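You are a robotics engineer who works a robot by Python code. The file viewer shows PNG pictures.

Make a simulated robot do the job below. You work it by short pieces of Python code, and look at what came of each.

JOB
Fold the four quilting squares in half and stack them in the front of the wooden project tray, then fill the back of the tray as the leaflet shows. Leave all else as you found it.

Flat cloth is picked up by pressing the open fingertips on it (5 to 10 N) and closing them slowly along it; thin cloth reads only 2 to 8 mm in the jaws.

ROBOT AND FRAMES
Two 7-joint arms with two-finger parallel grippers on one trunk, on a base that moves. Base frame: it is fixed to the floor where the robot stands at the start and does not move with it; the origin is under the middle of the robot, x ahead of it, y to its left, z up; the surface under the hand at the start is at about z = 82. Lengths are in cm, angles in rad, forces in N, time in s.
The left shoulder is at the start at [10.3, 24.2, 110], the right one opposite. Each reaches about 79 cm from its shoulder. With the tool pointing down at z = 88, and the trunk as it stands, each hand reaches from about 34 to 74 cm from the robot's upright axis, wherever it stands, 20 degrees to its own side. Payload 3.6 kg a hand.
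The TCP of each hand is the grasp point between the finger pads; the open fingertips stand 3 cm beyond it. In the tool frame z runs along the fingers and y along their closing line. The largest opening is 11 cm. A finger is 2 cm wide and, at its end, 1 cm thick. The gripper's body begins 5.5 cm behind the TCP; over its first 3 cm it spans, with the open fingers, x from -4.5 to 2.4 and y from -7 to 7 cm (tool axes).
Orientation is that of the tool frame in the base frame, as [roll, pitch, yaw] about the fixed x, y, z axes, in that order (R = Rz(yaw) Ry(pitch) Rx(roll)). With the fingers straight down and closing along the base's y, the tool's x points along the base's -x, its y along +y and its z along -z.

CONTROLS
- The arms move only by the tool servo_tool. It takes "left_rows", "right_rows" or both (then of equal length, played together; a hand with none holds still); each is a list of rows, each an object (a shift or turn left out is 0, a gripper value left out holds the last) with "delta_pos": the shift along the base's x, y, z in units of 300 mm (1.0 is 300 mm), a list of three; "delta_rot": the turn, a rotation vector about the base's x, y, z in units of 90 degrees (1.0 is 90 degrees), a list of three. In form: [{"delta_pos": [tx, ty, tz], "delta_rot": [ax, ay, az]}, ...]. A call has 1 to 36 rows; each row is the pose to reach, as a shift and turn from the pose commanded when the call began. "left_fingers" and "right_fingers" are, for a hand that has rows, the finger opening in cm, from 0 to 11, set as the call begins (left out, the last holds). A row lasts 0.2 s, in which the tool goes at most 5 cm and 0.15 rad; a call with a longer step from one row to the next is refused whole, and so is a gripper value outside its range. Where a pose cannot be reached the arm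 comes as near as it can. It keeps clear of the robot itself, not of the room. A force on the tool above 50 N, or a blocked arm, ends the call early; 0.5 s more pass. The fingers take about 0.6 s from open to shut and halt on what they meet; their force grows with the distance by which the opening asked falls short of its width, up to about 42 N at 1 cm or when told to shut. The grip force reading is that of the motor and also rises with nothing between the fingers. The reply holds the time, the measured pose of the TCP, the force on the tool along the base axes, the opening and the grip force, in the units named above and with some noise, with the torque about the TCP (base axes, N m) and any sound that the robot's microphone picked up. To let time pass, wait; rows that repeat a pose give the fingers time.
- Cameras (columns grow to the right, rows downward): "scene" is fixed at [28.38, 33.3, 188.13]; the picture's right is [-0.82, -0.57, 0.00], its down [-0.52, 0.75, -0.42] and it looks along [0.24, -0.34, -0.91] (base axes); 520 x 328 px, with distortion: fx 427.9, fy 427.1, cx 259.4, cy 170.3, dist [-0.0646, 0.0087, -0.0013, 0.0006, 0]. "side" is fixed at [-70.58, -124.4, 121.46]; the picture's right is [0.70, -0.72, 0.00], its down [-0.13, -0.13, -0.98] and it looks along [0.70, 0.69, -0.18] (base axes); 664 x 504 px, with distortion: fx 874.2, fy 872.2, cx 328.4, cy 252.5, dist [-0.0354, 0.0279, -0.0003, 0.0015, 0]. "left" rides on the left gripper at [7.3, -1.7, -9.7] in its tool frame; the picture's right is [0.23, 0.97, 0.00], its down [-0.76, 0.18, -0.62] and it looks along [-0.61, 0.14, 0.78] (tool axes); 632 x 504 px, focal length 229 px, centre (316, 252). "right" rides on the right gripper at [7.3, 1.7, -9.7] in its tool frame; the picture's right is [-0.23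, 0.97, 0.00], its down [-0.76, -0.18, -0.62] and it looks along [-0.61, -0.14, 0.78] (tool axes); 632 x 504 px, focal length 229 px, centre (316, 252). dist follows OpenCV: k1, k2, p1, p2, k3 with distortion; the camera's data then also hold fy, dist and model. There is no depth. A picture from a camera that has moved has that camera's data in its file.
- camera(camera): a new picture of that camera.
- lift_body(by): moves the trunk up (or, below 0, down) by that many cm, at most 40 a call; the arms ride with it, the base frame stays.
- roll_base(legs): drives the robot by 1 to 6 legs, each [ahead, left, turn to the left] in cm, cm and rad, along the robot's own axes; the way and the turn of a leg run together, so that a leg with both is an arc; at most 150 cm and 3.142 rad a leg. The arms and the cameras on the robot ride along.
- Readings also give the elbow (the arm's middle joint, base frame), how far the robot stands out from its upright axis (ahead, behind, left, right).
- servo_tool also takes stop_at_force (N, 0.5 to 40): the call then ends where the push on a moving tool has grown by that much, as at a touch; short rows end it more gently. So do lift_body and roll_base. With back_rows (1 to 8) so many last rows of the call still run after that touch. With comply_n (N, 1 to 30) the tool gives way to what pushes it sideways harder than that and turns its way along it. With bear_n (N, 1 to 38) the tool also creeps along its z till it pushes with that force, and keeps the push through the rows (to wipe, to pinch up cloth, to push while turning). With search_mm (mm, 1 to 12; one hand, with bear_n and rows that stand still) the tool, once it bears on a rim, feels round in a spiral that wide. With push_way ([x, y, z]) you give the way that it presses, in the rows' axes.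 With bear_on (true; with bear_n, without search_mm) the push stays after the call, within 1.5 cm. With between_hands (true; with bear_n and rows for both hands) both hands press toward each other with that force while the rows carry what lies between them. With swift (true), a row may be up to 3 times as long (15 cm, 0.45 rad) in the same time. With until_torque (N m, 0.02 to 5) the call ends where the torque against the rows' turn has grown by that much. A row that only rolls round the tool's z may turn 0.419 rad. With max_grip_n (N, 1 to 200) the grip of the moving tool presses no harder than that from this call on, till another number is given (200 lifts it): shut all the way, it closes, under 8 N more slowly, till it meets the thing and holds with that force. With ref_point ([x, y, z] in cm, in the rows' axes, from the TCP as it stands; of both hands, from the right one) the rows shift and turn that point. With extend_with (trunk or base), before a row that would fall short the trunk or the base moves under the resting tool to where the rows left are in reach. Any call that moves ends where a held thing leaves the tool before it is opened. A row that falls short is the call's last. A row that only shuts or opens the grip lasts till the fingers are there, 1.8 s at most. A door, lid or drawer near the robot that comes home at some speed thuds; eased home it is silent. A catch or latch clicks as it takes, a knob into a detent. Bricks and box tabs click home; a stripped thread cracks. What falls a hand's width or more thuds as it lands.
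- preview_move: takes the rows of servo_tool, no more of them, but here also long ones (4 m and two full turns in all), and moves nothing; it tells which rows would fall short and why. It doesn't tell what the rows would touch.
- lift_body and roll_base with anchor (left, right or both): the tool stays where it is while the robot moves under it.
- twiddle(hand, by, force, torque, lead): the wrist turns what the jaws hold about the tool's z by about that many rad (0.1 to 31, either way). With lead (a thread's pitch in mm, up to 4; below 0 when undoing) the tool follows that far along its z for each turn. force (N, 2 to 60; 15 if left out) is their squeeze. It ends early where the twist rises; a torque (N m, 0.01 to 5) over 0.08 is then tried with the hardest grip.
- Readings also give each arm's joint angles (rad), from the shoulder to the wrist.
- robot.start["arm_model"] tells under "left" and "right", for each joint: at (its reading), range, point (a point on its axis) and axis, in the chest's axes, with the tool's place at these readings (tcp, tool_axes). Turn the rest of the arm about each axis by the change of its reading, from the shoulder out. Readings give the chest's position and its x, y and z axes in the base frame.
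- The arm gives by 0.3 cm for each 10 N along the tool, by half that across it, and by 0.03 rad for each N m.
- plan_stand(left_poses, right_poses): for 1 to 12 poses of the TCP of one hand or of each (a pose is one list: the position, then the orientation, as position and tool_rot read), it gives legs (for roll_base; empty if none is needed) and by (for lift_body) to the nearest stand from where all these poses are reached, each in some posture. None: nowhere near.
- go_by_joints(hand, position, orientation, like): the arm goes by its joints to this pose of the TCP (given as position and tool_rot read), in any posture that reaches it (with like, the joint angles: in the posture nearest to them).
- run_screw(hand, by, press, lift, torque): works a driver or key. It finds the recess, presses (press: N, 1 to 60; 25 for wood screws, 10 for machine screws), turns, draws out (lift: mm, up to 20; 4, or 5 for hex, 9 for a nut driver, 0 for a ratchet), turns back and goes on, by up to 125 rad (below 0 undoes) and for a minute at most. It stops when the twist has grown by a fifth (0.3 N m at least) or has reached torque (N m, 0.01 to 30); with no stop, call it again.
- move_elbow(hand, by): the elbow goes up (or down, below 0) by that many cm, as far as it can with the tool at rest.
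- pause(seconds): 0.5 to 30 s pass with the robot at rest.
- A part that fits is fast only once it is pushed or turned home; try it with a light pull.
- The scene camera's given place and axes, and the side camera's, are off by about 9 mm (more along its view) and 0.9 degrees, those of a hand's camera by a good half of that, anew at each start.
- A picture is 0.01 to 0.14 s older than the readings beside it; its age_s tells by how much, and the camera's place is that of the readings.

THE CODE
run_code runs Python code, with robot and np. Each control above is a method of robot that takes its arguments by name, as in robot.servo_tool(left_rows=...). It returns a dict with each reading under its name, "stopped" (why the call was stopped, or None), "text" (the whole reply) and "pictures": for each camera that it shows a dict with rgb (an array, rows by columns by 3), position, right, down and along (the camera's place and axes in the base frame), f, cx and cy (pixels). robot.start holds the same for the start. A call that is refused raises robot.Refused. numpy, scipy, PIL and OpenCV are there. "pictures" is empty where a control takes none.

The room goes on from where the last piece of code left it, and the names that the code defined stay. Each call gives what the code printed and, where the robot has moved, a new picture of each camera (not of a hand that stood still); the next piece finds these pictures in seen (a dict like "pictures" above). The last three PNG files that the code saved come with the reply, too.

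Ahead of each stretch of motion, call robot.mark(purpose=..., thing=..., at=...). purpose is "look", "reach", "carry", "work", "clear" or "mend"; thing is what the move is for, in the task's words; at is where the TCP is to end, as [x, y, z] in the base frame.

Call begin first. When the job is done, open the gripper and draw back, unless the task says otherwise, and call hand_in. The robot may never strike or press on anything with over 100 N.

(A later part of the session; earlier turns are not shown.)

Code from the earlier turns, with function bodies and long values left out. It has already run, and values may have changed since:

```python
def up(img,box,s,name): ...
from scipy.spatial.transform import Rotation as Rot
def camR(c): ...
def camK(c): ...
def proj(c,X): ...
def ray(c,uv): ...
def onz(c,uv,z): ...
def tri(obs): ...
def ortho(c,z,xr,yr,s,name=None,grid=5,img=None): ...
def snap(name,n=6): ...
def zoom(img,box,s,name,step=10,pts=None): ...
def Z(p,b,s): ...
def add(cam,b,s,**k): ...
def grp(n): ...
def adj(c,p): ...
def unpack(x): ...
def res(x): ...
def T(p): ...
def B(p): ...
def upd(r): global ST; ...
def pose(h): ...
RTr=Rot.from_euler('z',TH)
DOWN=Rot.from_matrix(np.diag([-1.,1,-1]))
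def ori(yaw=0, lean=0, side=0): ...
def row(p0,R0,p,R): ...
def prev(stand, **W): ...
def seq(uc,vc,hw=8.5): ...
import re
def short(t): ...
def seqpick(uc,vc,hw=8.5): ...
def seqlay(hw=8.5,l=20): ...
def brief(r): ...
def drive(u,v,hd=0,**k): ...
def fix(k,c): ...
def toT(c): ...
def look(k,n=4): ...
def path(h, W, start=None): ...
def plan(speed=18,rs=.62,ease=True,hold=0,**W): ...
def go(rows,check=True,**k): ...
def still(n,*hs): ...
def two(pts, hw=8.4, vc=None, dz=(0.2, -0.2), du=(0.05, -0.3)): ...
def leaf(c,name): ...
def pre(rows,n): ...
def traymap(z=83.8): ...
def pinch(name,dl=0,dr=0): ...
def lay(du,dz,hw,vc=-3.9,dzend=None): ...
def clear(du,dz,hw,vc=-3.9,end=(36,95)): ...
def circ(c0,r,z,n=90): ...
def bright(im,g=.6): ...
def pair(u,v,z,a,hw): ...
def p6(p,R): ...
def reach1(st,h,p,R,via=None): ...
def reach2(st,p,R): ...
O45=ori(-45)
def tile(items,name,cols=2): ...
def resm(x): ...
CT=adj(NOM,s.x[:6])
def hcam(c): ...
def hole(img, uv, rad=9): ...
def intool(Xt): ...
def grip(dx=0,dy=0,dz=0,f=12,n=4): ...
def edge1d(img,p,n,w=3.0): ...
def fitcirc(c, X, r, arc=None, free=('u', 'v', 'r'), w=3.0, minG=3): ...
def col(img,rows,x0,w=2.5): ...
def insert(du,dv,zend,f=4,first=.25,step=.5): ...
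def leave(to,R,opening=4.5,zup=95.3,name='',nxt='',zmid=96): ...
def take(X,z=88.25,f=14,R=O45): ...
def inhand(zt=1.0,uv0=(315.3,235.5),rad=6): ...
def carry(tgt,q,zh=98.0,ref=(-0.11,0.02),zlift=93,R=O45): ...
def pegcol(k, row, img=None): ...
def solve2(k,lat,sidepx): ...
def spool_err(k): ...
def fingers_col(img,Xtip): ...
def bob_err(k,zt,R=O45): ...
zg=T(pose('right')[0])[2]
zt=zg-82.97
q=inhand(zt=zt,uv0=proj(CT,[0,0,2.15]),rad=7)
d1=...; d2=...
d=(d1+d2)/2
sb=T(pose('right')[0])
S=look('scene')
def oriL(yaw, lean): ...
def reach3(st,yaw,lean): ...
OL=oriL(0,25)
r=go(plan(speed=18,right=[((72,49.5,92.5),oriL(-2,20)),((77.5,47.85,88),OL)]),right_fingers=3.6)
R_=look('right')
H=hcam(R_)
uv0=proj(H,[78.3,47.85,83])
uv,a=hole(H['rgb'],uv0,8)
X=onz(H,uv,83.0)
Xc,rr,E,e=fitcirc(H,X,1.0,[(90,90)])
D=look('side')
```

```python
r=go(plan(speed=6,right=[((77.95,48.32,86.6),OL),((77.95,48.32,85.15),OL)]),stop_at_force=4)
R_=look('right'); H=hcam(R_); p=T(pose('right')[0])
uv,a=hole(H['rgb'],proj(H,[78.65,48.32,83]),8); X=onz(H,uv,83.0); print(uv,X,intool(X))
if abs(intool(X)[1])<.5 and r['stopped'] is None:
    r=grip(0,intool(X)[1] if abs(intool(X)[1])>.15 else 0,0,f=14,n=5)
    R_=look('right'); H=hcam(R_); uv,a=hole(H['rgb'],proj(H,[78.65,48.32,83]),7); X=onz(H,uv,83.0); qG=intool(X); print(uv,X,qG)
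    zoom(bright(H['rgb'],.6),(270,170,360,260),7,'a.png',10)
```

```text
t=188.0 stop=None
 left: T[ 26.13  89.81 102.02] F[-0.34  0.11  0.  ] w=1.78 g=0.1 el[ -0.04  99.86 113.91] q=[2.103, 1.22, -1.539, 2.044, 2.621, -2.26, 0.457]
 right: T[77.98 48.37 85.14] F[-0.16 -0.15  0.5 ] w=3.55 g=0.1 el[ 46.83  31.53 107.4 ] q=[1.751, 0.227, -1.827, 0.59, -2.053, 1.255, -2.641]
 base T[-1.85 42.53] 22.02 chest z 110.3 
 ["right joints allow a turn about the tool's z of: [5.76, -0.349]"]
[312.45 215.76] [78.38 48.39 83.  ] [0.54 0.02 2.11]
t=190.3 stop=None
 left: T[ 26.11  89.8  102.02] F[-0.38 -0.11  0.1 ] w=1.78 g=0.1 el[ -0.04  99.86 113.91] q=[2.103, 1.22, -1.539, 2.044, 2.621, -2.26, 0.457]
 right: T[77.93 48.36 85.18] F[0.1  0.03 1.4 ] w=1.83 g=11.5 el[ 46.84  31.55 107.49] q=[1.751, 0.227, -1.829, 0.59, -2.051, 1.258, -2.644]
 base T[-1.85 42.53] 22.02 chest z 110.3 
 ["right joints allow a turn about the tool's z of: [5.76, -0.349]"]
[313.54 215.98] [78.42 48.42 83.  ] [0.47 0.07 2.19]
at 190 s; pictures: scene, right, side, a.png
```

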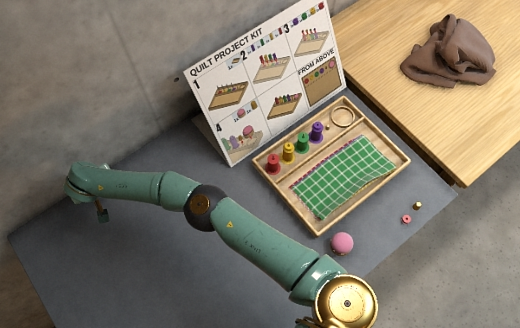

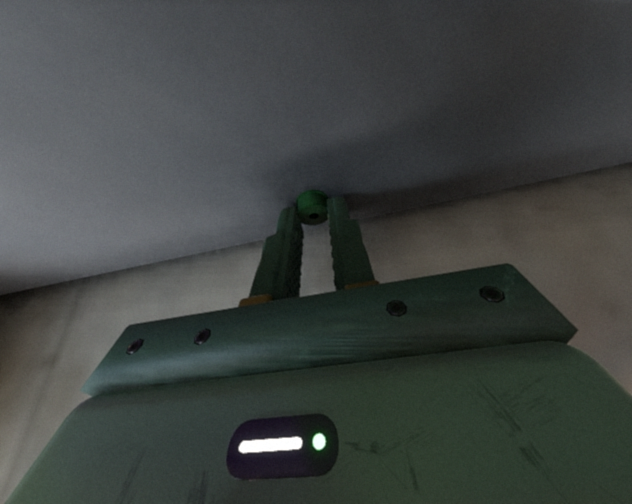

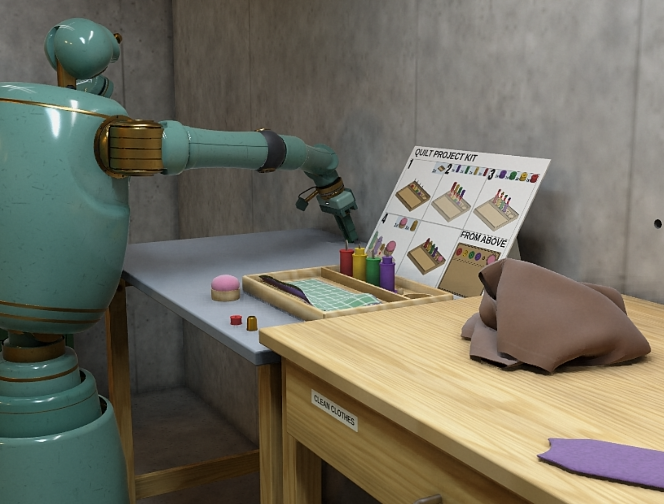

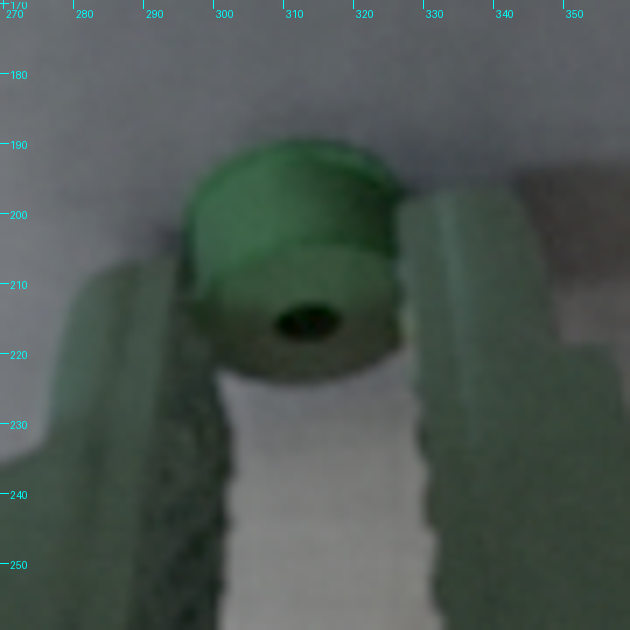

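```python
robot.mark(purpose='carry',thing='green bobbin onto the green spool',at=B([53.6,-0.8,91.8]).tolist())
r=go(plan(speed=18,right=[((77.3,48.35,88),OL),((71,49,94),oriL(-10,25)),((62,50,97.5),oriL(-23,25))]))
def reach4(st,p,R,zh):
    Q=Rot.from_euler('z',st[2],degrees=True)
    t=prev(st,right=[((Q.apply([50,-20,0])+[st[0],st[1],97]),O45),((p[0],p[1],zh),R),(p,R)])
    return 'ok' if 'every row' in t else re.search(r'\((row \d+: .*?)(; another|; the last|; no clear|; with|\)$)',t,re.S).group(1).replace(' (1 is at the shoulder)','')[:60]
TG=dict(bR=((21.95,-8.8,85.1),O45,89),th=((22.8,-13.6,85.8),ori(-80),89),cu=((27.4,8.5,87),O45,92),R=((54.3,8.6,91.6),O45,96),T=((54.2,-10.5,87),ori(-80),96),C=((54.2,-15.9,88.3),O45,96))
for st in [(u,v,0) for u in(-11,-12,-13,-14,-15) for v in(19,22)]:
    print(st,{k:t for k,t in((k,reach4(st,*a)) for k,a in TG.items()) if t!='ok'})
```

```text
t=192.2 stop=None
 left: T[ 26.13  89.79 102.01] F[-0.54  0.05  0.  ] w=1.78 g=0.1 el[ -0.04  99.86 113.91] q=[2.103, 1.22, -1.539, 2.044, 2.621, -2.26, 0.457]
 right: T[62.01 49.94 97.43] F[ 0.04 -0.51  0.4 ] w=1.83 g=11.9 el[ 46.59  25.42 118.79] q=[2.145, 0.407, -1.92, 1.499, -2.243, 1.808, -1.864]
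 base T[-1.85 42.53] 22.02 chest z 110.3 
 ["right joints allow a turn about the tool's z of: [5.236, -1.222]"]
(-11, 19, 0) {'bR': 'row 2: joint 4 at its end; short by 1.2 cm and 0.0 rad'}
(-11, 22, 0) {}
(-12, 19, 0) {}
(-12, 22, 0) {}
(-13, 19, 0) {}
(-13, 22, 0) {}
(-14, 19, 0) {}
(-14, 22, 0) {}
(-15, 19, 0) {'R': 'row 2: the arm is stretched; short by 0.8 cm and 0.0 rad'}
(-15, 22, 0) {'C': 'row 2: joint 7 at its end; short by 1.1 cm and 0.0 rad'}
at 192 s; pictures: scene, right, side
```

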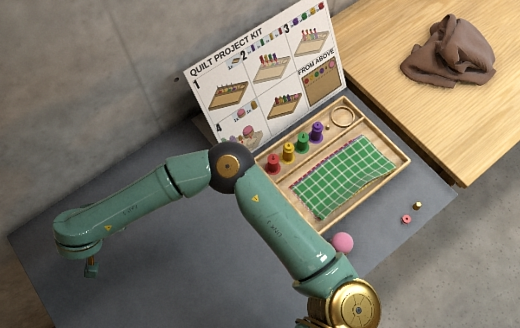

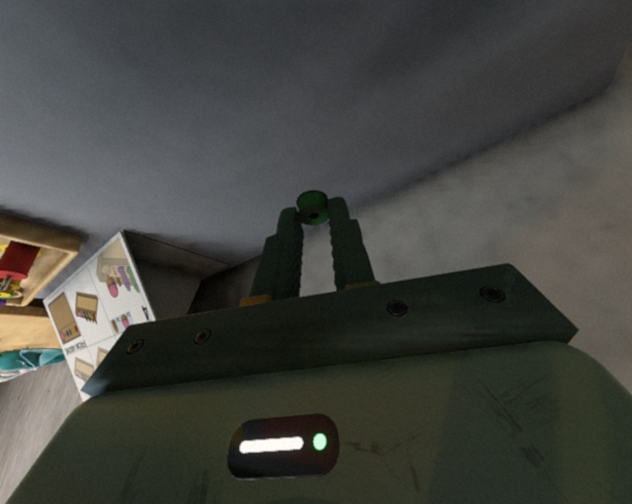

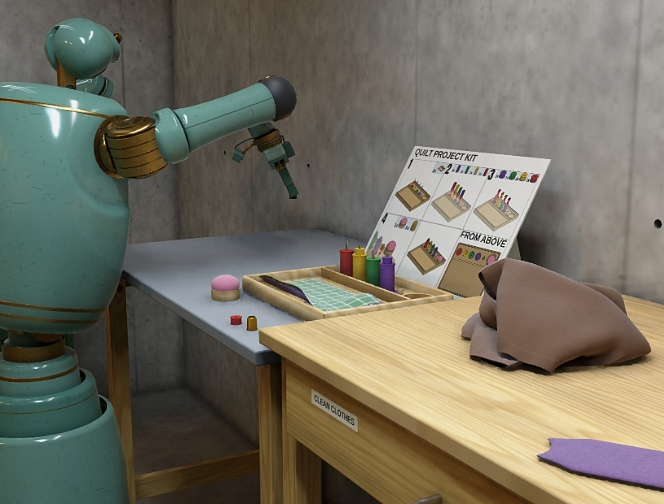

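```python
r=drive(-12.7,20.5)
OLG=oriL(-45,25); off=T(OLG.apply([0.42,0.05,2.25])); e=np.array([54.1,-1.25,92.75])-off; print(e)
r=go(plan(speed=12,right=[(e+[-.5,.4,1.2],OLG),(e,OLG)]))
R_=look('right',8); H=hcam(R_); D=look('side',8)
tile([(D['rgb'],(340,205,410,295),9,10),(bright(H['rgb'],.6),(265,110,365,245),6,10)],'a.png')
```

```text
t=194.7 stop=None
 left: T[ 30.83  53.71 102.  ] F[-0.34  0.11  0.  ] w=1.78 g=0.1 el[ 10.15  72.72 113.92] q=[2.103, 1.22, -1.539, 2.044, 2.621, -2.26, 0.457]
 right: T[49.61  3.47 97.49] F[-0.1  -0.03  0.4 ] w=1.83 g=11.6 el[ 26.18 -13.6  118.9 ] q=[2.145, 0.403, -1.92, 1.492, -2.239, 1.81, -1.869]
 base T[-12.51  20.11] 0.53 chest z 110.34 
 []
[53.66 -0.88 94.97]
t=196.1 stop=None
 left: T[ 30.81  53.69 102.02] F[-0.25  0.14  0.1 ] w=1.78 g=0.1 el[ 10.15  72.72 113.92] q=[2.103, 1.22, -1.539, 2.044, 2.621, -2.26, 0.457]
 right: T[53.63 -0.93 94.93] F[ 0.03 -0.1   0.2 ] w=1.83 g=11.7 el[ 26.57 -14.23 116.6 ] q=[2.072, 0.426, -1.943, 1.321, -2.232, 1.707, -1.976]
 base T[-12.51  20.11] 0.53 chest z 110.34 
 ["right joints allow a turn about the tool's z of: [5.236, -1.047]"]
at 196 s; pictures: scene, right, left, side, a.png
```

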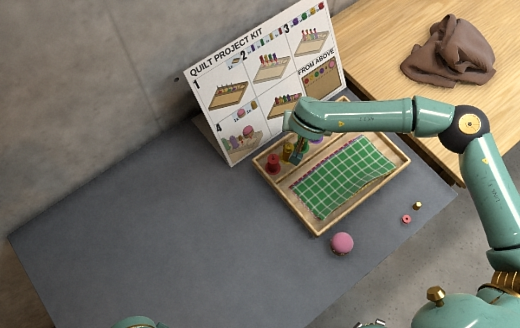

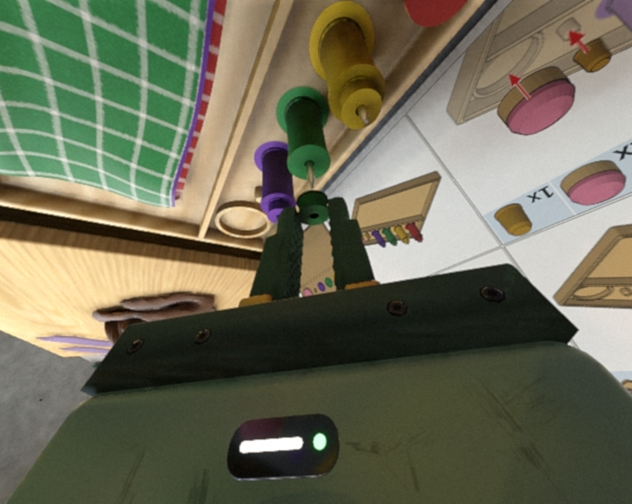

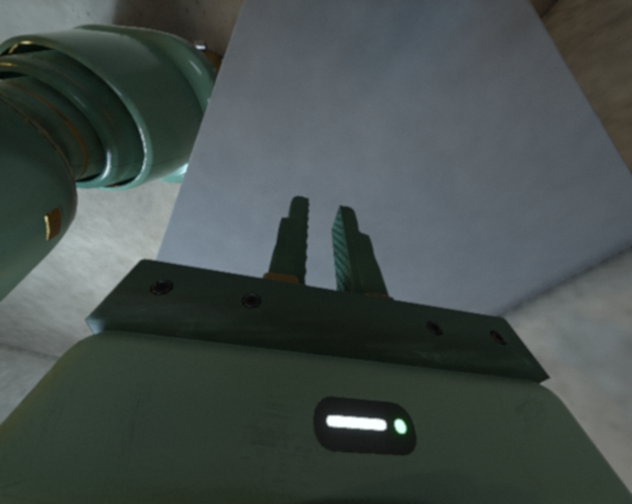

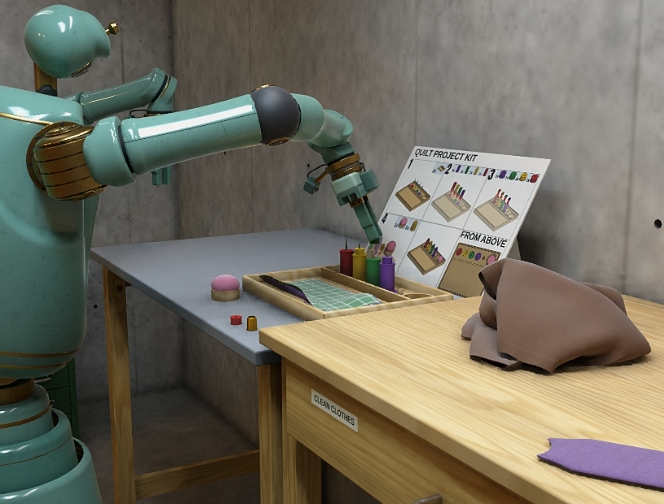

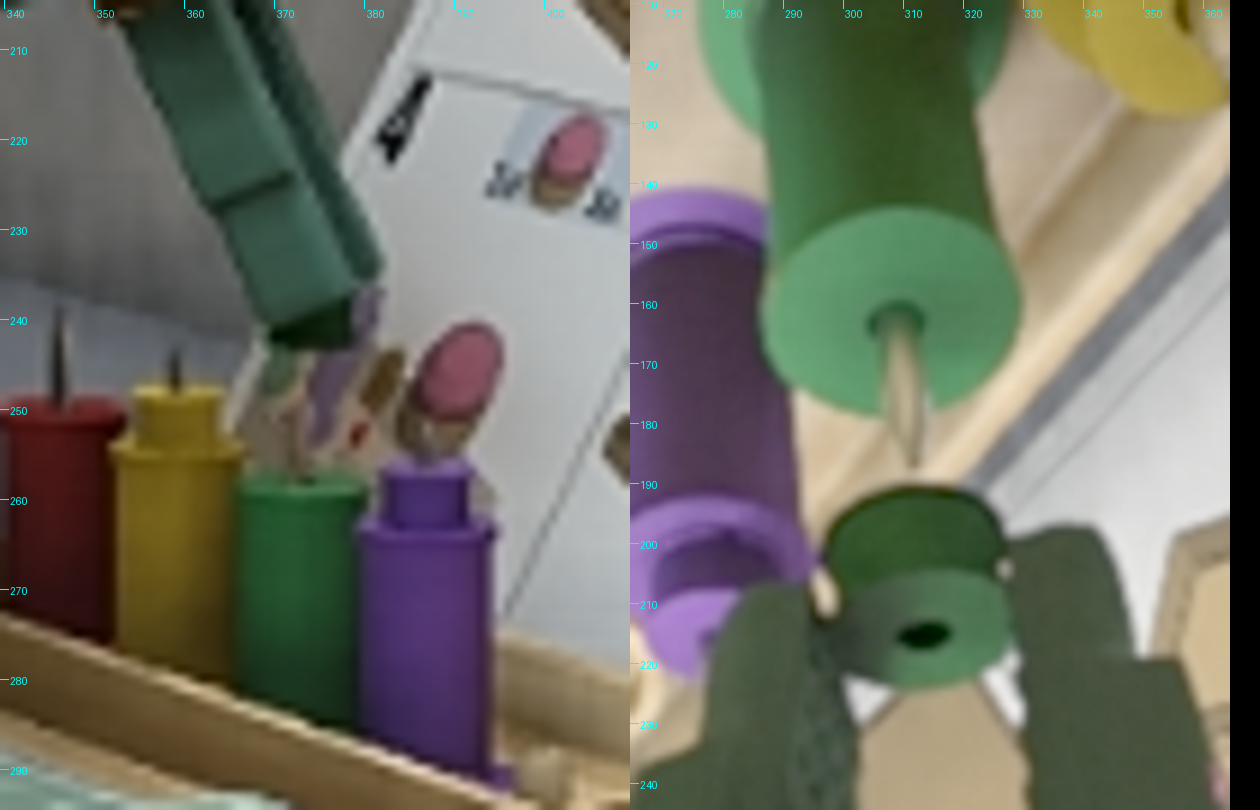

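```python
p=T(pose('right')[0])
uv,a=hole(H['rgb'],(313.4,215.2),6); Xt=onz(H,uv,92.75); print('hole',uv,Xt)
Xb,rr,E1,e1=fitcirc(H,Xt-[0,0,1.2],1.0,[(270,85)],free=('u','v','r')); print('bottom',Xb,rr,e1)
Xs,rr,E2,e2=fitcirc(H,onz(H,(308.3,161.5),88.3),1.44,[(270,150)],free=('u','v','r')); print('spool top',Xs,rr,e2)
print('tip',onz(H,(311.4,187.4),90.45))
np.set_printoptions(linewidth=200)
print(np.arange(365,383)); 
for row_ in range(238,245): print(row_,D['rgb'][row_,365:383,1], D['rgb'][row_,365:383,0])
print(pegcol('G',241))
tile([(D['rgb'],(358,228,390,262),20,2),(bright(H['rgb'],.6),(280,140,345,230),8,10,np.r_[E1,E2])],'a.png')
```

```text
hole [312.76 215.31] [53.96 -1.21 92.75]
bottom [54.08 -1.3  91.55] 0.9421707143587132 0.004763310619018302
spool top [54.17 -1.33 88.3 ] 1.4845692014768772 0.013694967824315007
tip [54.17 -1.31 90.45]
[365 366 367 368 369 370 371 372 373 374 375 376 377 378 379 380 381 382]
238 [ 87  90  81  67  77  80  77  75  74  73  69  63  54  35  72  83  80 125] [ 84  86  71  49  53  54  51  49  49  48  45  39  31  19  68  88  86 129]
239 [ 84  85  83  66  66  72  72  69  65  54  44  40  38  29  73  79  76 133] [ 82  81  76  53  48  50  49  47  44  33  23  20  19  17  73  87  84 138]
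240 [ 82  82  86  79  62  66  63  49  37  30  29  35  37  32  81  79  69 132] [ 80  80  81  70  46  47  44  31  20  12  10  15  18  21  81  87  77 137]
241 [ 78  77  83 104  91  39  31  22  23  27  32  36  39  33  63  70  96 144] [ 76  75  80  97  78  22  14   7   8  11  14  17  21  21  62  77 103 148]
242 [ 80  80  85 111  84  16  18  20  22  25  28  31  35  29  49  75 113 153] [ 77  78  83 104  69   0   0   4   9  12  14  16  20  19  49  82 119 158]
243 [ 97  90  90 139 105  63  53  29  34  40  35  31  37  39  58  79  99 138] [ 94  88  88 135  92  43  34  15  25  33  29  24  31  37  62  86 106 145]
244 [ 98  94 106 139 133  80  83  75  93 103  72  62  72  80  79  87  94  83] [ 94  92 106 137 124  63  65  62  89 104  75  65  77  87  88  96 103  94]
372.58489016324336
at 196 s; pictures: a.png
```

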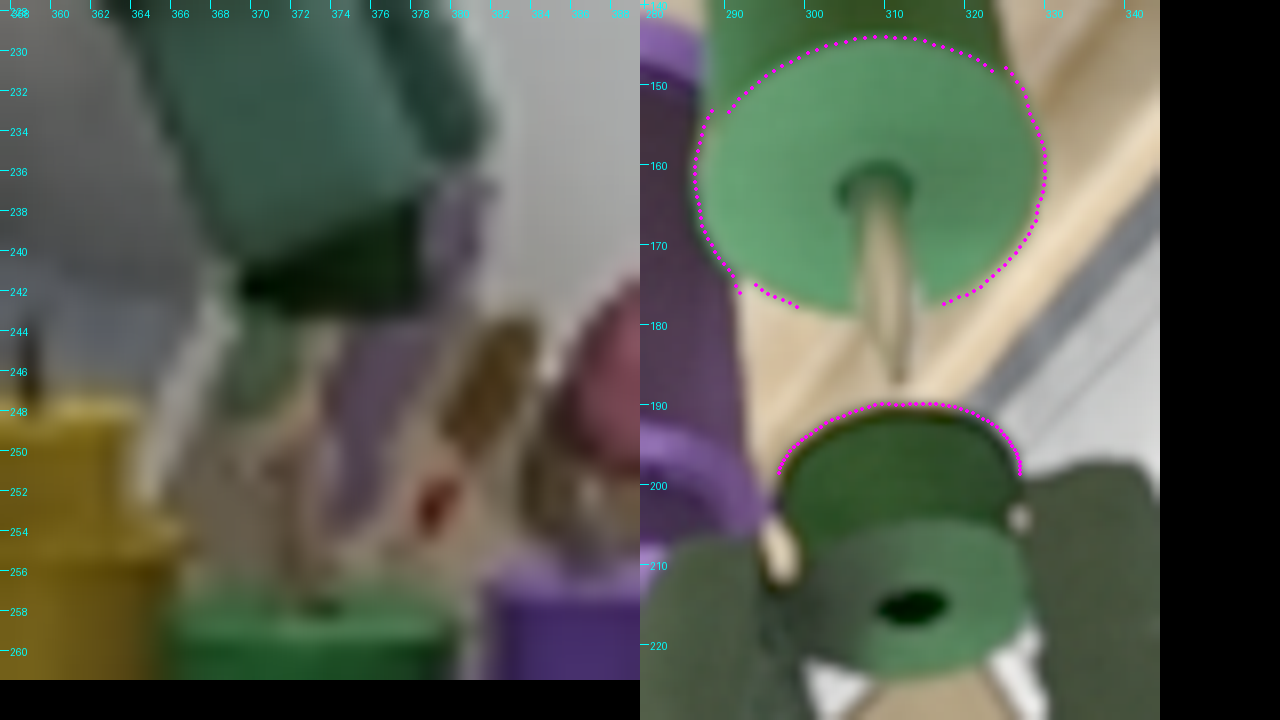

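```python
d=solve2('G',np.array([.09,-.01]),-1.35); print(d)
# the spool's top is 2.0 cm under the peg's point, the bobbin's foot 0.9 cm over it
r=insert(d[0],d[1],p[2]-3.15,f=3,step=.4); sb=T(pose('right')[0]); print(p[2]-sb[2])
D=look('side'); R_=look('right')
tile([(D['rgb'],(340,215,410,285),9,10),(bright(R_['rgb'],.6),(265,140,365,245),6,10)],'a.png')
```

```text
[-0.12  0.29]
t=199.0 stop=stopped in row 10 (right hand): the force on the tool changed by as much as was asked; the commanded pose now lies on the row's line, as far along as the tool got
 left: T[ 30.8   53.68 102.02] F[-0.32  0.01  0.1 ] w=1.78 g=0.1 el[ 10.15  72.72 113.92] q=[2.103, 1.22, -1.539, 2.044, 2.621, -2.26, 0.457]
 right: T[53.57 -0.62 91.93] F[ 0.21 -0.36  0.5 ] w=1.83 g=11.8 el[ 26.94 -14.12 114.99] q=[2.016, 0.421, -1.95, 1.326, -2.255, 1.662, -1.923]
 base T[-12.51  20.11] 0.53 chest z 110.34 
 ["right joints allow a turn about the tool's z of: [5.236, -1.222]", "stopped in row 10 (right hand): the force on the tool changed by as much as was asked; the commanded pose now lies on the row's line, as far along as the tool got"]
3.0
at 199 s; pictures: scene, right, side, a.png
```

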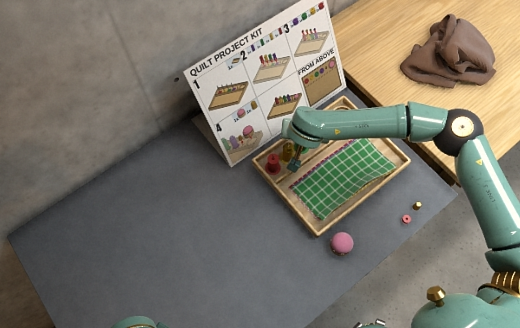

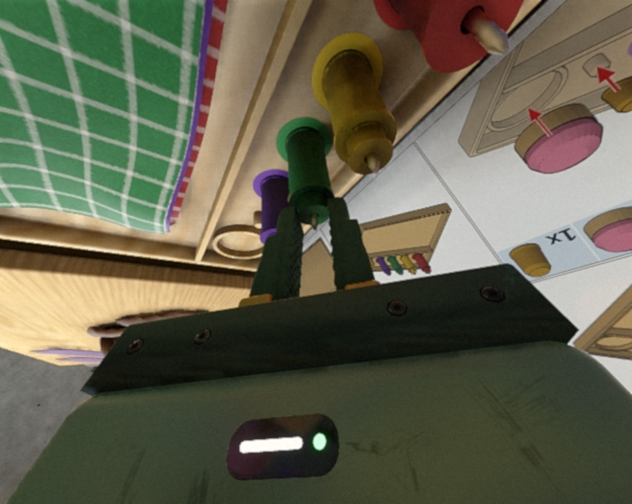

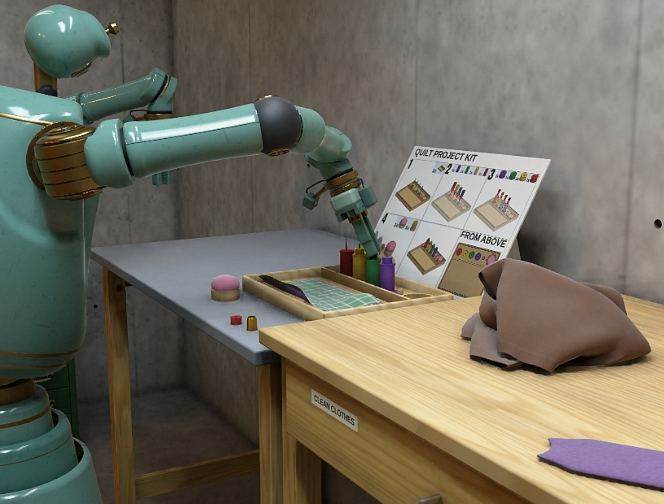

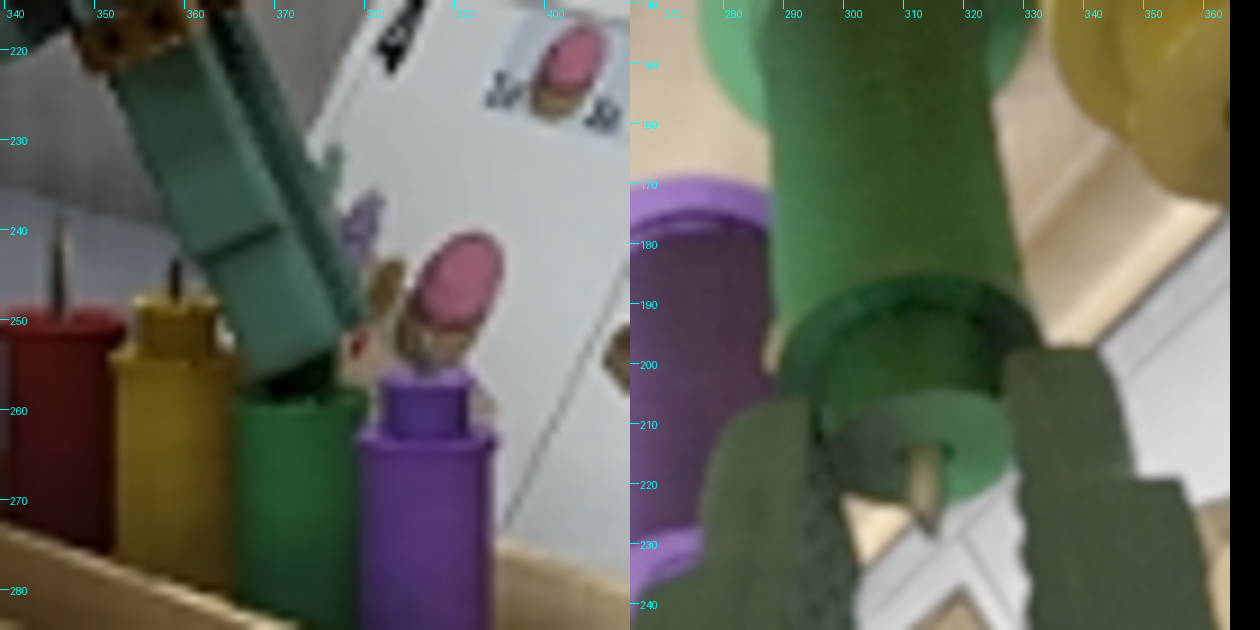

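```python
r=leave((21.95,-8.8,88),O45,opening=3.3,zup=95.8,name='green bobbin',nxt='red bobbin',zmid=93.5)
R_=look('right'); H=hcam(R_); Hth=H
uv0=proj(H,[21.95,-8.8,83]); uv,a=hole(H['rgb'],uv0,8); X=onz(H,uv,83.0); print(uv0,uv,X)
Xc,rr,E,e=fitcirc(H,X,1.0,[(90,90)]); print(Xc,rr,e)
```

```text
t=200.7 stop=None
 left: T[ 30.81  53.7  102.  ] F[-0.41 -0.01  0.1 ] w=1.78 g=0.1 el[ 10.15  72.72 113.92] q=[2.103, 1.22, -1.539, 2.044, 2.621, -2.26, 0.457]
 right: T[53.52 -0.62 95.84] F[-0.19 -0.06  0.5 ] w=3.33 g=0.0 el[ 26.4  -14.07 117.2 ] q=[2.093, 0.419, -1.948, 1.321, -2.217, 1.717, -1.983]
 base T[-12.51  20.11] 0.53 chest z 110.34 
 ["right joints allow a turn about the tool's z of: [5.236, -1.047]"]
t=203.0 stop=None
 left: T[ 30.78  53.68 102.04] F[-0.54  0.05  0.  ] w=1.78 g=0.1 el[ 10.15  72.72 113.92] q=[2.103, 1.22, -1.539, 2.044, 2.621, -2.26, 0.457]
 right: T[21.94 -8.84 87.99] F[0.  0.  0.4] w=3.33 g=0.0 el[  7.58 -33.73 111.08] q=[2.037, 1.34, -1.948, 2.491, -2.19, 1.728, -1.73]
 base T[-12.51  20.11] 0.53 chest z 110.31 
 ["right joints allow a turn about the tool's z of: [4.712, -1.222]"]
[315.19 201.09] [314.45 202.22] [21.95 -8.9  83.  ]
[21.93 -8.91 83.  ] 1.0225709784187413 0.00459953064781371
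at 203 s; pictures: scene, right, side
```

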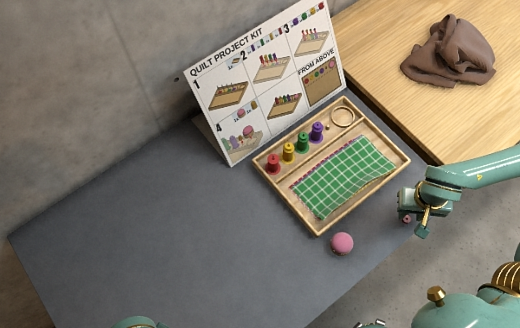

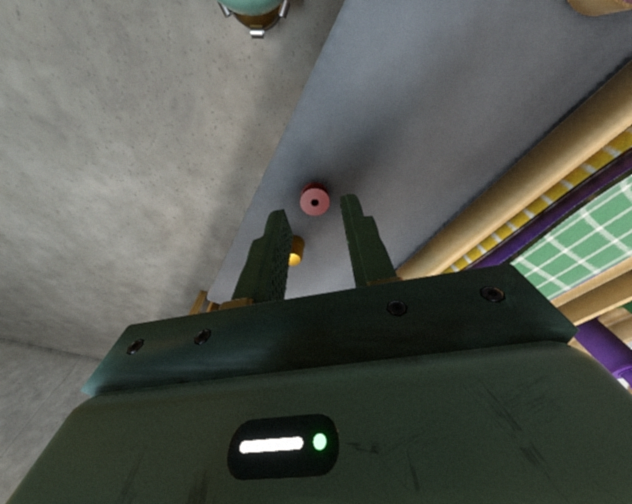

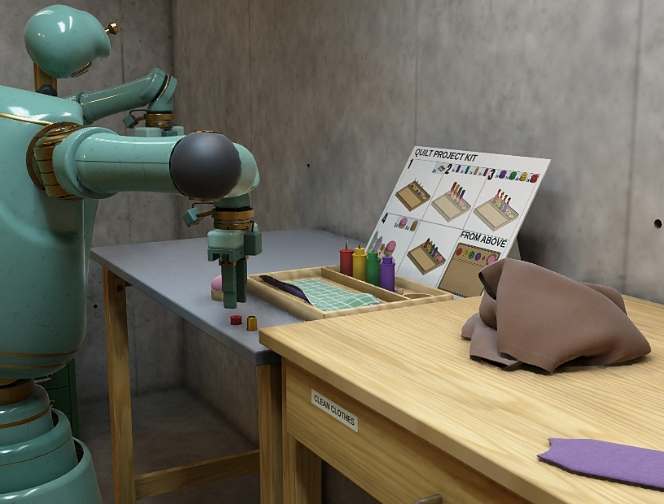

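```python
r=take(Xc,z=85.1,f=12); zg=T(pose('right')[0])[2]; zt=zg-82.97
q=inhand(zt=zt,uv0=proj(CT,[0,0,2.15]),rad=7)
if 1.7<r['right_grip_width']<2.2:
    robot.mark(purpose='carry',thing='red bobbin onto the red spool',at=B([54.2,8.6,91.6]).tolist())
    p=T(pose('right')[0]); off=T(O45.apply([q[0],q[1],0])); e=np.array([54.25-off[0],8.6-off[1],94.7])
    r=go(plan(speed=18,right=[((p[0]+.6,p[1]+.3,89.5),None),((30,-4.5,93.8),None),((49.5,6.2,96.2),None),(e,O45)]))
    R_=look('right',6); H=hcam(R_); D=look('side',8)
    tile([(D['rgb'],(320,215,390,305),8,10),(bright(H['rgb'],.7),(265,140,365,260),6,10)],'a.png')
    d1,d2=bob_err('R',zt)
```

```text
t=204.1 stop=None
 left: T[ 30.8   53.67 102.03] F[-0.34  0.11  0.  ] w=1.78 g=0.1 el[ 10.15  72.72 113.92] q=[2.103, 1.22, -1.539, 2.044, 2.621, -2.26, 0.457]
 right: T[21.97 -8.89 85.11] F[-0.32  0.01  0.6 ] w=3.33 g=0.1 el[  8.18 -33.52 110.21] q=[1.955, 1.325, -1.984, 2.47, -2.255, 1.648, -1.695]
 base T[-12.51  20.11] 0.53 chest z 110.31 
 ["right joints allow a turn about the tool's z of: [4.712, -1.396]"]
t=206.3 stop=None
 left: T[ 30.79  53.68 102.03] F[-0.34  0.11  0.1 ] w=1.78 g=0.1 el[ 10.15  72.72 113.92] q=[2.103, 1.22, -1.539, 2.044, 2.621, -2.26, 0.457]
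 right: T[21.92 -8.81 85.04] F[-0.15 -0.56  0.1 ] w=1.84 g=11.3 el[  8.07 -33.6  110.2 ] q=[1.951, 1.326, -1.983, 2.471, -2.255, 1.642, -1.693]
 base T[-12.51  20.11] 0.53 chest z 110.31 
 ["right joints allow a turn about the tool's z of: [4.712, -1.396]"]
in hand [314.07 223.75] 64.375 [ 0.01 -0.01  2.07]
t=209.7 stop=None
 left: T[ 30.81  53.67 102.03] F[-0.45 -0.23  0.  ] w=1.78 g=0.0 el[ 10.16  72.73 113.99] q=[2.094, 1.22, -1.539, 2.044, 2.613, -2.253, 0.452]
 right: T[54.28  8.6  94.73] F[-0.19 -0.06  0.2 ] w=1.84 g=11.4 el[ 28.67  -4.89 114.3 ] q=[1.965, 0.124, -1.847, 0.733, -1.861, 1.845, -2.351]
 base T[-12.51  20.11] 0.53 chest z 110.51 
 ["right joints allow a turn about the tool's z of: [5.411, -0.524]"]
in hand [314.42 223.73] 61.5 [0.01 0.01 2.07]
bobbin [54.28  8.6  92.66] spool top [54.27  8.7  88.3 ] 0.00978358398807122 disc [54.25  8.66 83.1 ] 0.008483724224750855 side px -0.24790878839041852
hand only [-0.01  0.1 ] both [-0.    0.09] [-0.03  0.06]
at 210 s; pictures: scene, right, side, a.png
```

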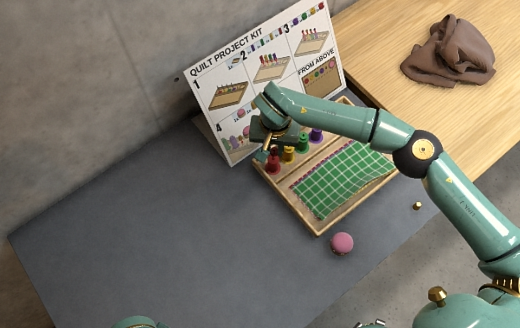

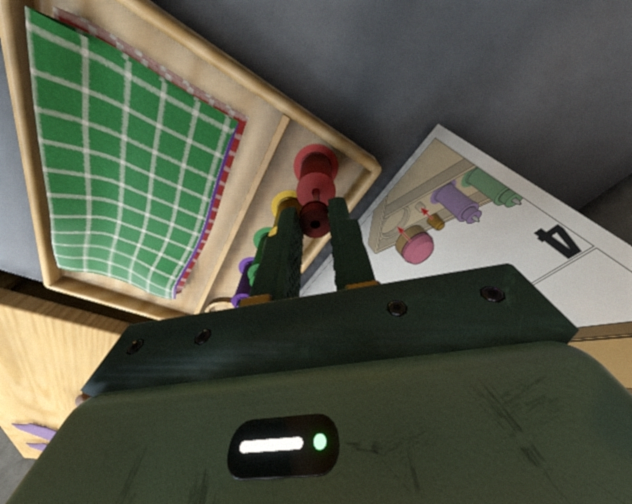

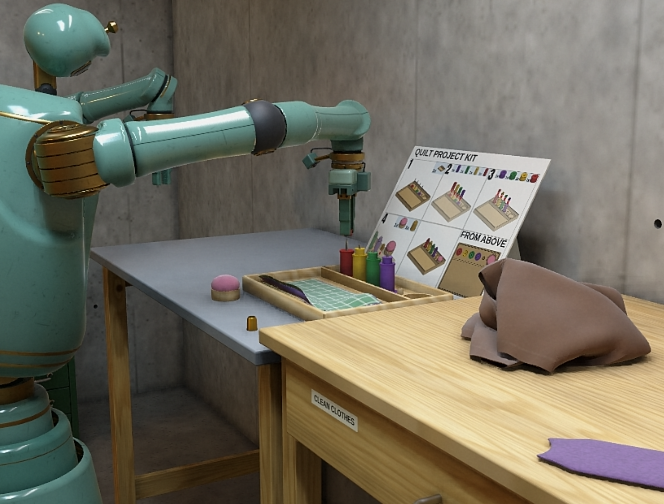

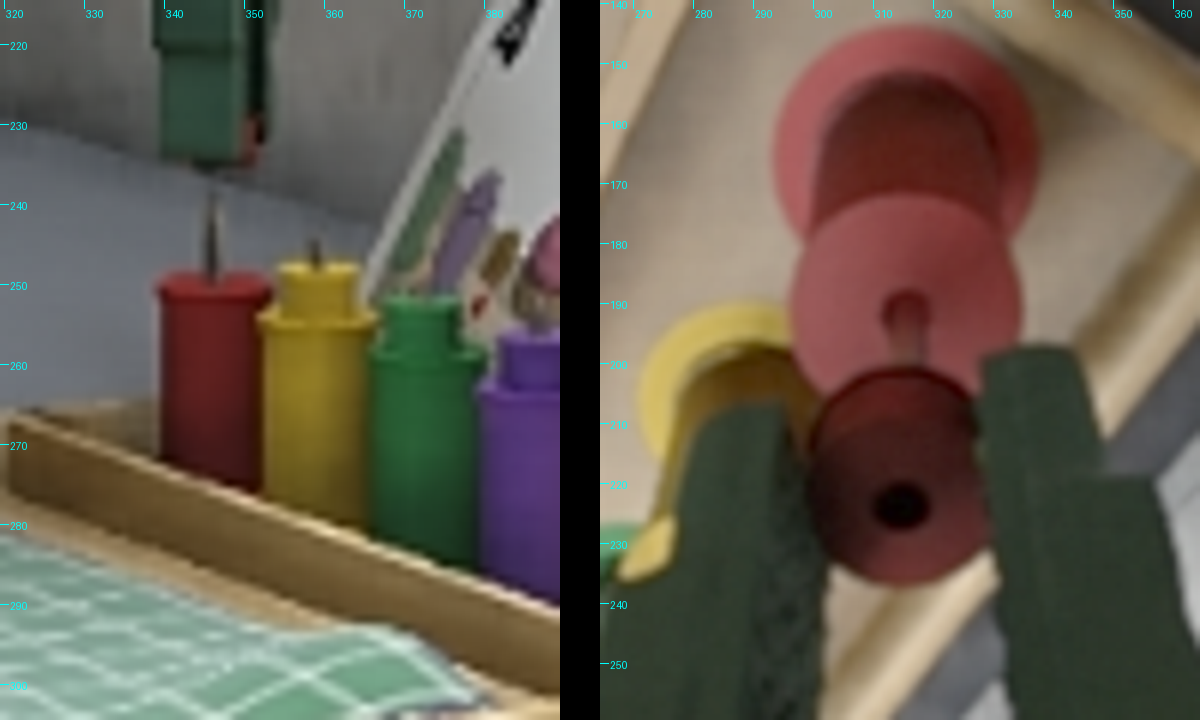

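```python
d=(d1+d2)/2
r=insert(d[0],d[1],91.55,f=3,step=.4); sb=T(pose('right')[0])
O55=ori(-55)
if sb[2]<92.0:
    look('right')
    r=leave((22.75,-13.6,89),O55,opening=3.2,zup=95.2,name='red bobbin',nxt='thimble',zmid=93.5)
    R_=look('right',6); H=hcam(R_); D=look('side',6)
    tile([(D['rgb'],(225,280,280,340),10,10),(bright(H['rgb'],.7),(280,165,350,235),9,10,proj(H,np.r_[circ((22.75,-13.6),.84,81.75,24),circ((22.75,-13.6),.55,83.9,16)]))],'a.png')
```

```text
t=212.1 stop=None
 left: T[ 30.8   53.7  102.01] F[-0.44  0.08  0.  ] w=1.78 g=0.0 el[ 10.16  72.73 113.99] q=[2.094, 1.22, -1.539, 2.044, 2.613, -2.253, 0.452]
 right: T[54.25  8.67 91.56] F[-0.5  1.   0.6] w=1.83 g=11.3 el[ 28.83  -5.15 112.6 ] q=[1.909, 0.133, -1.841, 0.752, -1.868, 1.78, -2.306]
 base T[-12.51  20.11] 0.53 chest z 110.51 
 ["right joints allow a turn about the tool's z of: [5.411, -0.698]"]
t=213.7 stop=None
 left: T[ 30.81  53.69 102.01] F[-0.54  0.05  0.2 ] w=1.78 g=0.2 el[ 10.16  72.73 113.99] q=[2.094, 1.22, -1.539, 2.044, 2.613, -2.253, 0.452]
 right: T[54.31  8.59 95.18] F[-0.33 -0.3   0.3 ] w=3.23 g=0.1 el[ 28.67  -4.88 114.58] q=[1.974, 0.122, -1.854, 0.731, -1.854, 1.852, -2.356]
 base T[-12.51  20.11] 0.53 chest z 110.51 
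 ["right joints allow a turn about the tool's z of: [5.411, -0.524]"]
t=216.6 stop=None
 left: T[ 30.79  53.68 102.03] F[-0.32  0.01  0.1 ] w=1.78 g=0.0 el[ 10.16  72.73 113.99] q=[2.094, 1.22, -1.539, 2.044, 2.613, -2.253, 0.452]
 right: T[ 22.71 -13.61  89.02] F[0.1  0.03 0.8 ] w=3.23 g=0.0 el[  3.13 -34.89 110.52] q=[2.091, 1.487, -1.951, 2.409, -2.18, 1.798, -1.824]
 base T[-12.51  20.11] 0.53 chest z 110.51 
 ["right joints allow a turn about the tool's z of: [4.712, -1.222]"]
at 217 s; pictures: scene, right, side, a.png
```

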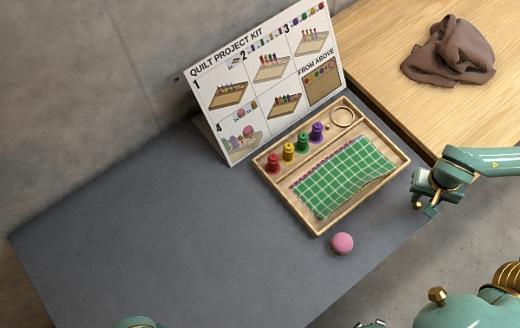

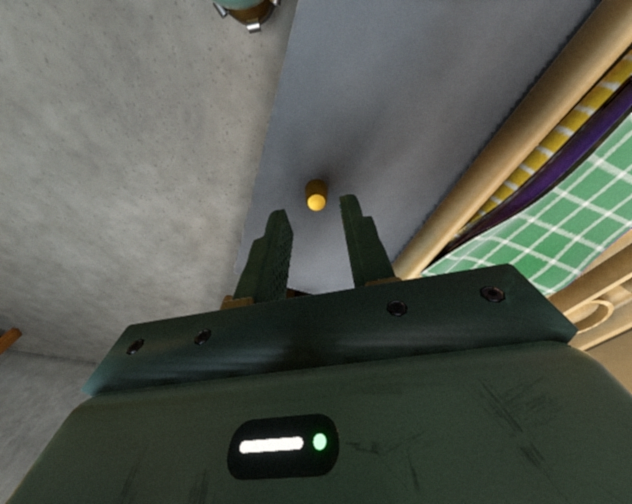

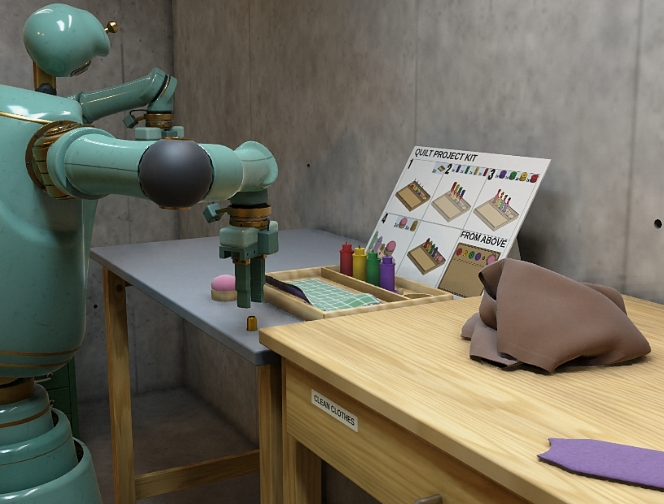

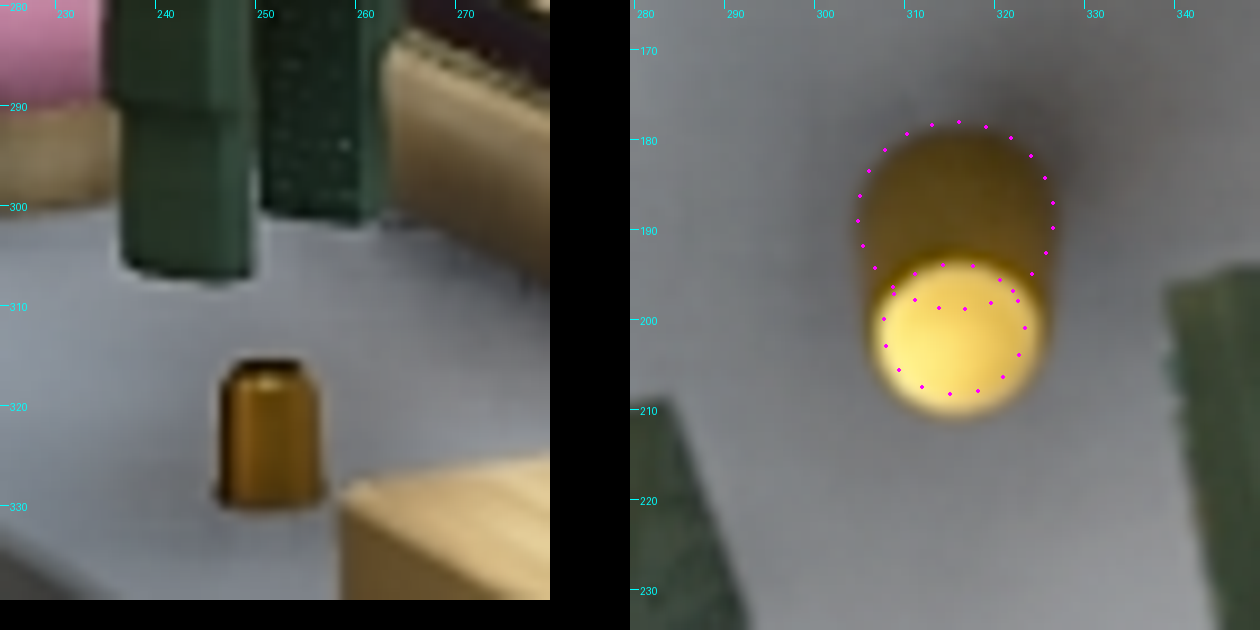

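```python
r=take((22.8,-13.66),z=85.6,f=10,R=O55); zg=T(pose('right')[0])[2]
R_=look('right'); H=hcam(R_); p=T(pose('right')[0])
Xb,rr,E1,e1=fitcirc(H,(p[0],p[1],81.78),.83,[(270,70)],free=('u','v')); Xt,r2,E2,e2=fitcirc(H,(p[0],p[1],83.85),.66,[(90,70),(270,60)],free=('u','v','r'))
qb,qt=intool(Xb),intool(Xt); print(qb,e1,qt,r2,e2)
zoom(bright(H['rgb'],.7),(280,175,350,245),9,'b.png',10,np.r_[E1,E2])
if 1.2<r['right_grip_width']<1.9:
    robot.mark(purpose='carry',thing='thimble onto its stub',at=B([54.15,-10.55,86.9]).tolist())
    off=T(O55.apply([(qb[0]+qt[0])/2,(qb[1]+qt[1])/2,0])); e=np.array([54.15-off[0],-10.55-off[1],89.2])
    r=go(plan(speed=18,right=[((p[0]+.5,p[1],89.5),None),((30,-13.2,92.8),None),((49,-11.6,93),None),((e[0]-.3,e[1]-.1,91.2),None),(e,O55)]))
    R_=look('right',6); H=hcam(R_); D=look('side',8)
    tile([(D['rgb'],(370,250,430,310),10,10),(bright(H['rgb'],.7),(270,150,360,250),7,10)],'a.png')
```

```text
t=217.8 stop=None
 left: T[ 30.81  53.67 102.02] F[-0.41 -0.01  0.1 ] w=1.78 g=0.1 el[ 10.16  72.73 113.99] q=[2.094, 1.22, -1.539, 2.044, 2.613, -2.253, 0.452]
 right: T[ 22.83 -13.7   85.55] F[ 0.23 -0.45  0.5 ] w=3.23 g=0.1 el[  3.71 -34.71 110.  ] q=[1.995, 1.47, -1.997, 2.391, -2.239, 1.677, -1.749]
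 base T[-12.51  20.11] 0.53 chest z 110.51 
 ["right joints allow a turn about the tool's z of: [4.712, -1.222]"]
t=220.2 stop=None
 left: T[ 30.8   53.67 102.03] F[-0.34  0.11  0.1 ] w=1.78 g=0.0 el[ 10.16  72.73 113.99] q=[2.094, 1.22, -1.539, 2.044, 2.613, -2.253, 0.452]
 right: T[ 22.83 -13.61  85.58] F[ 0.08 -0.29  0.2 ] w=1.66 g=9.9 el[  3.62 -34.75 109.97] q=[1.993, 1.471, -1.993, 2.396, -2.241, 1.674, -1.744]
 base T[-12.51  20.11] 0.53 chest z 110.51 
 ["right joints allow a turn about the tool's z of: [4.712, -1.222]"]
[0.15 0.01 3.8 ] 0.013180060725779041 [ 0.03 -0.    1.73] 0.6175257317109114 0.0070258142155653625
t=223.3 stop=None
 left: T[ 30.79  53.68 102.04] F[-0.38 -0.11  0.1 ] w=1.78 g=0.1 el[ 10.16  72.69 113.88] q=[2.101, 1.22, -1.539, 2.044, 2.62, -2.258, 0.457]
 right: T[ 54.2  -10.61  89.19] F[ 0.21 -0.36  0.3 ] w=1.66 g=10.0 el[ 26.16 -16.92 111.62] q=[1.894, 0.52, -1.866, 0.867, -1.878, 1.724, -2.382]
 base T[-12.51  20.11] 0.53 chest z 110.37 
 ["right joints allow a turn about the tool's z of: [5.585, -0.524]"]
at 223 s; pictures: scene, right, side, b.png, a.png
```

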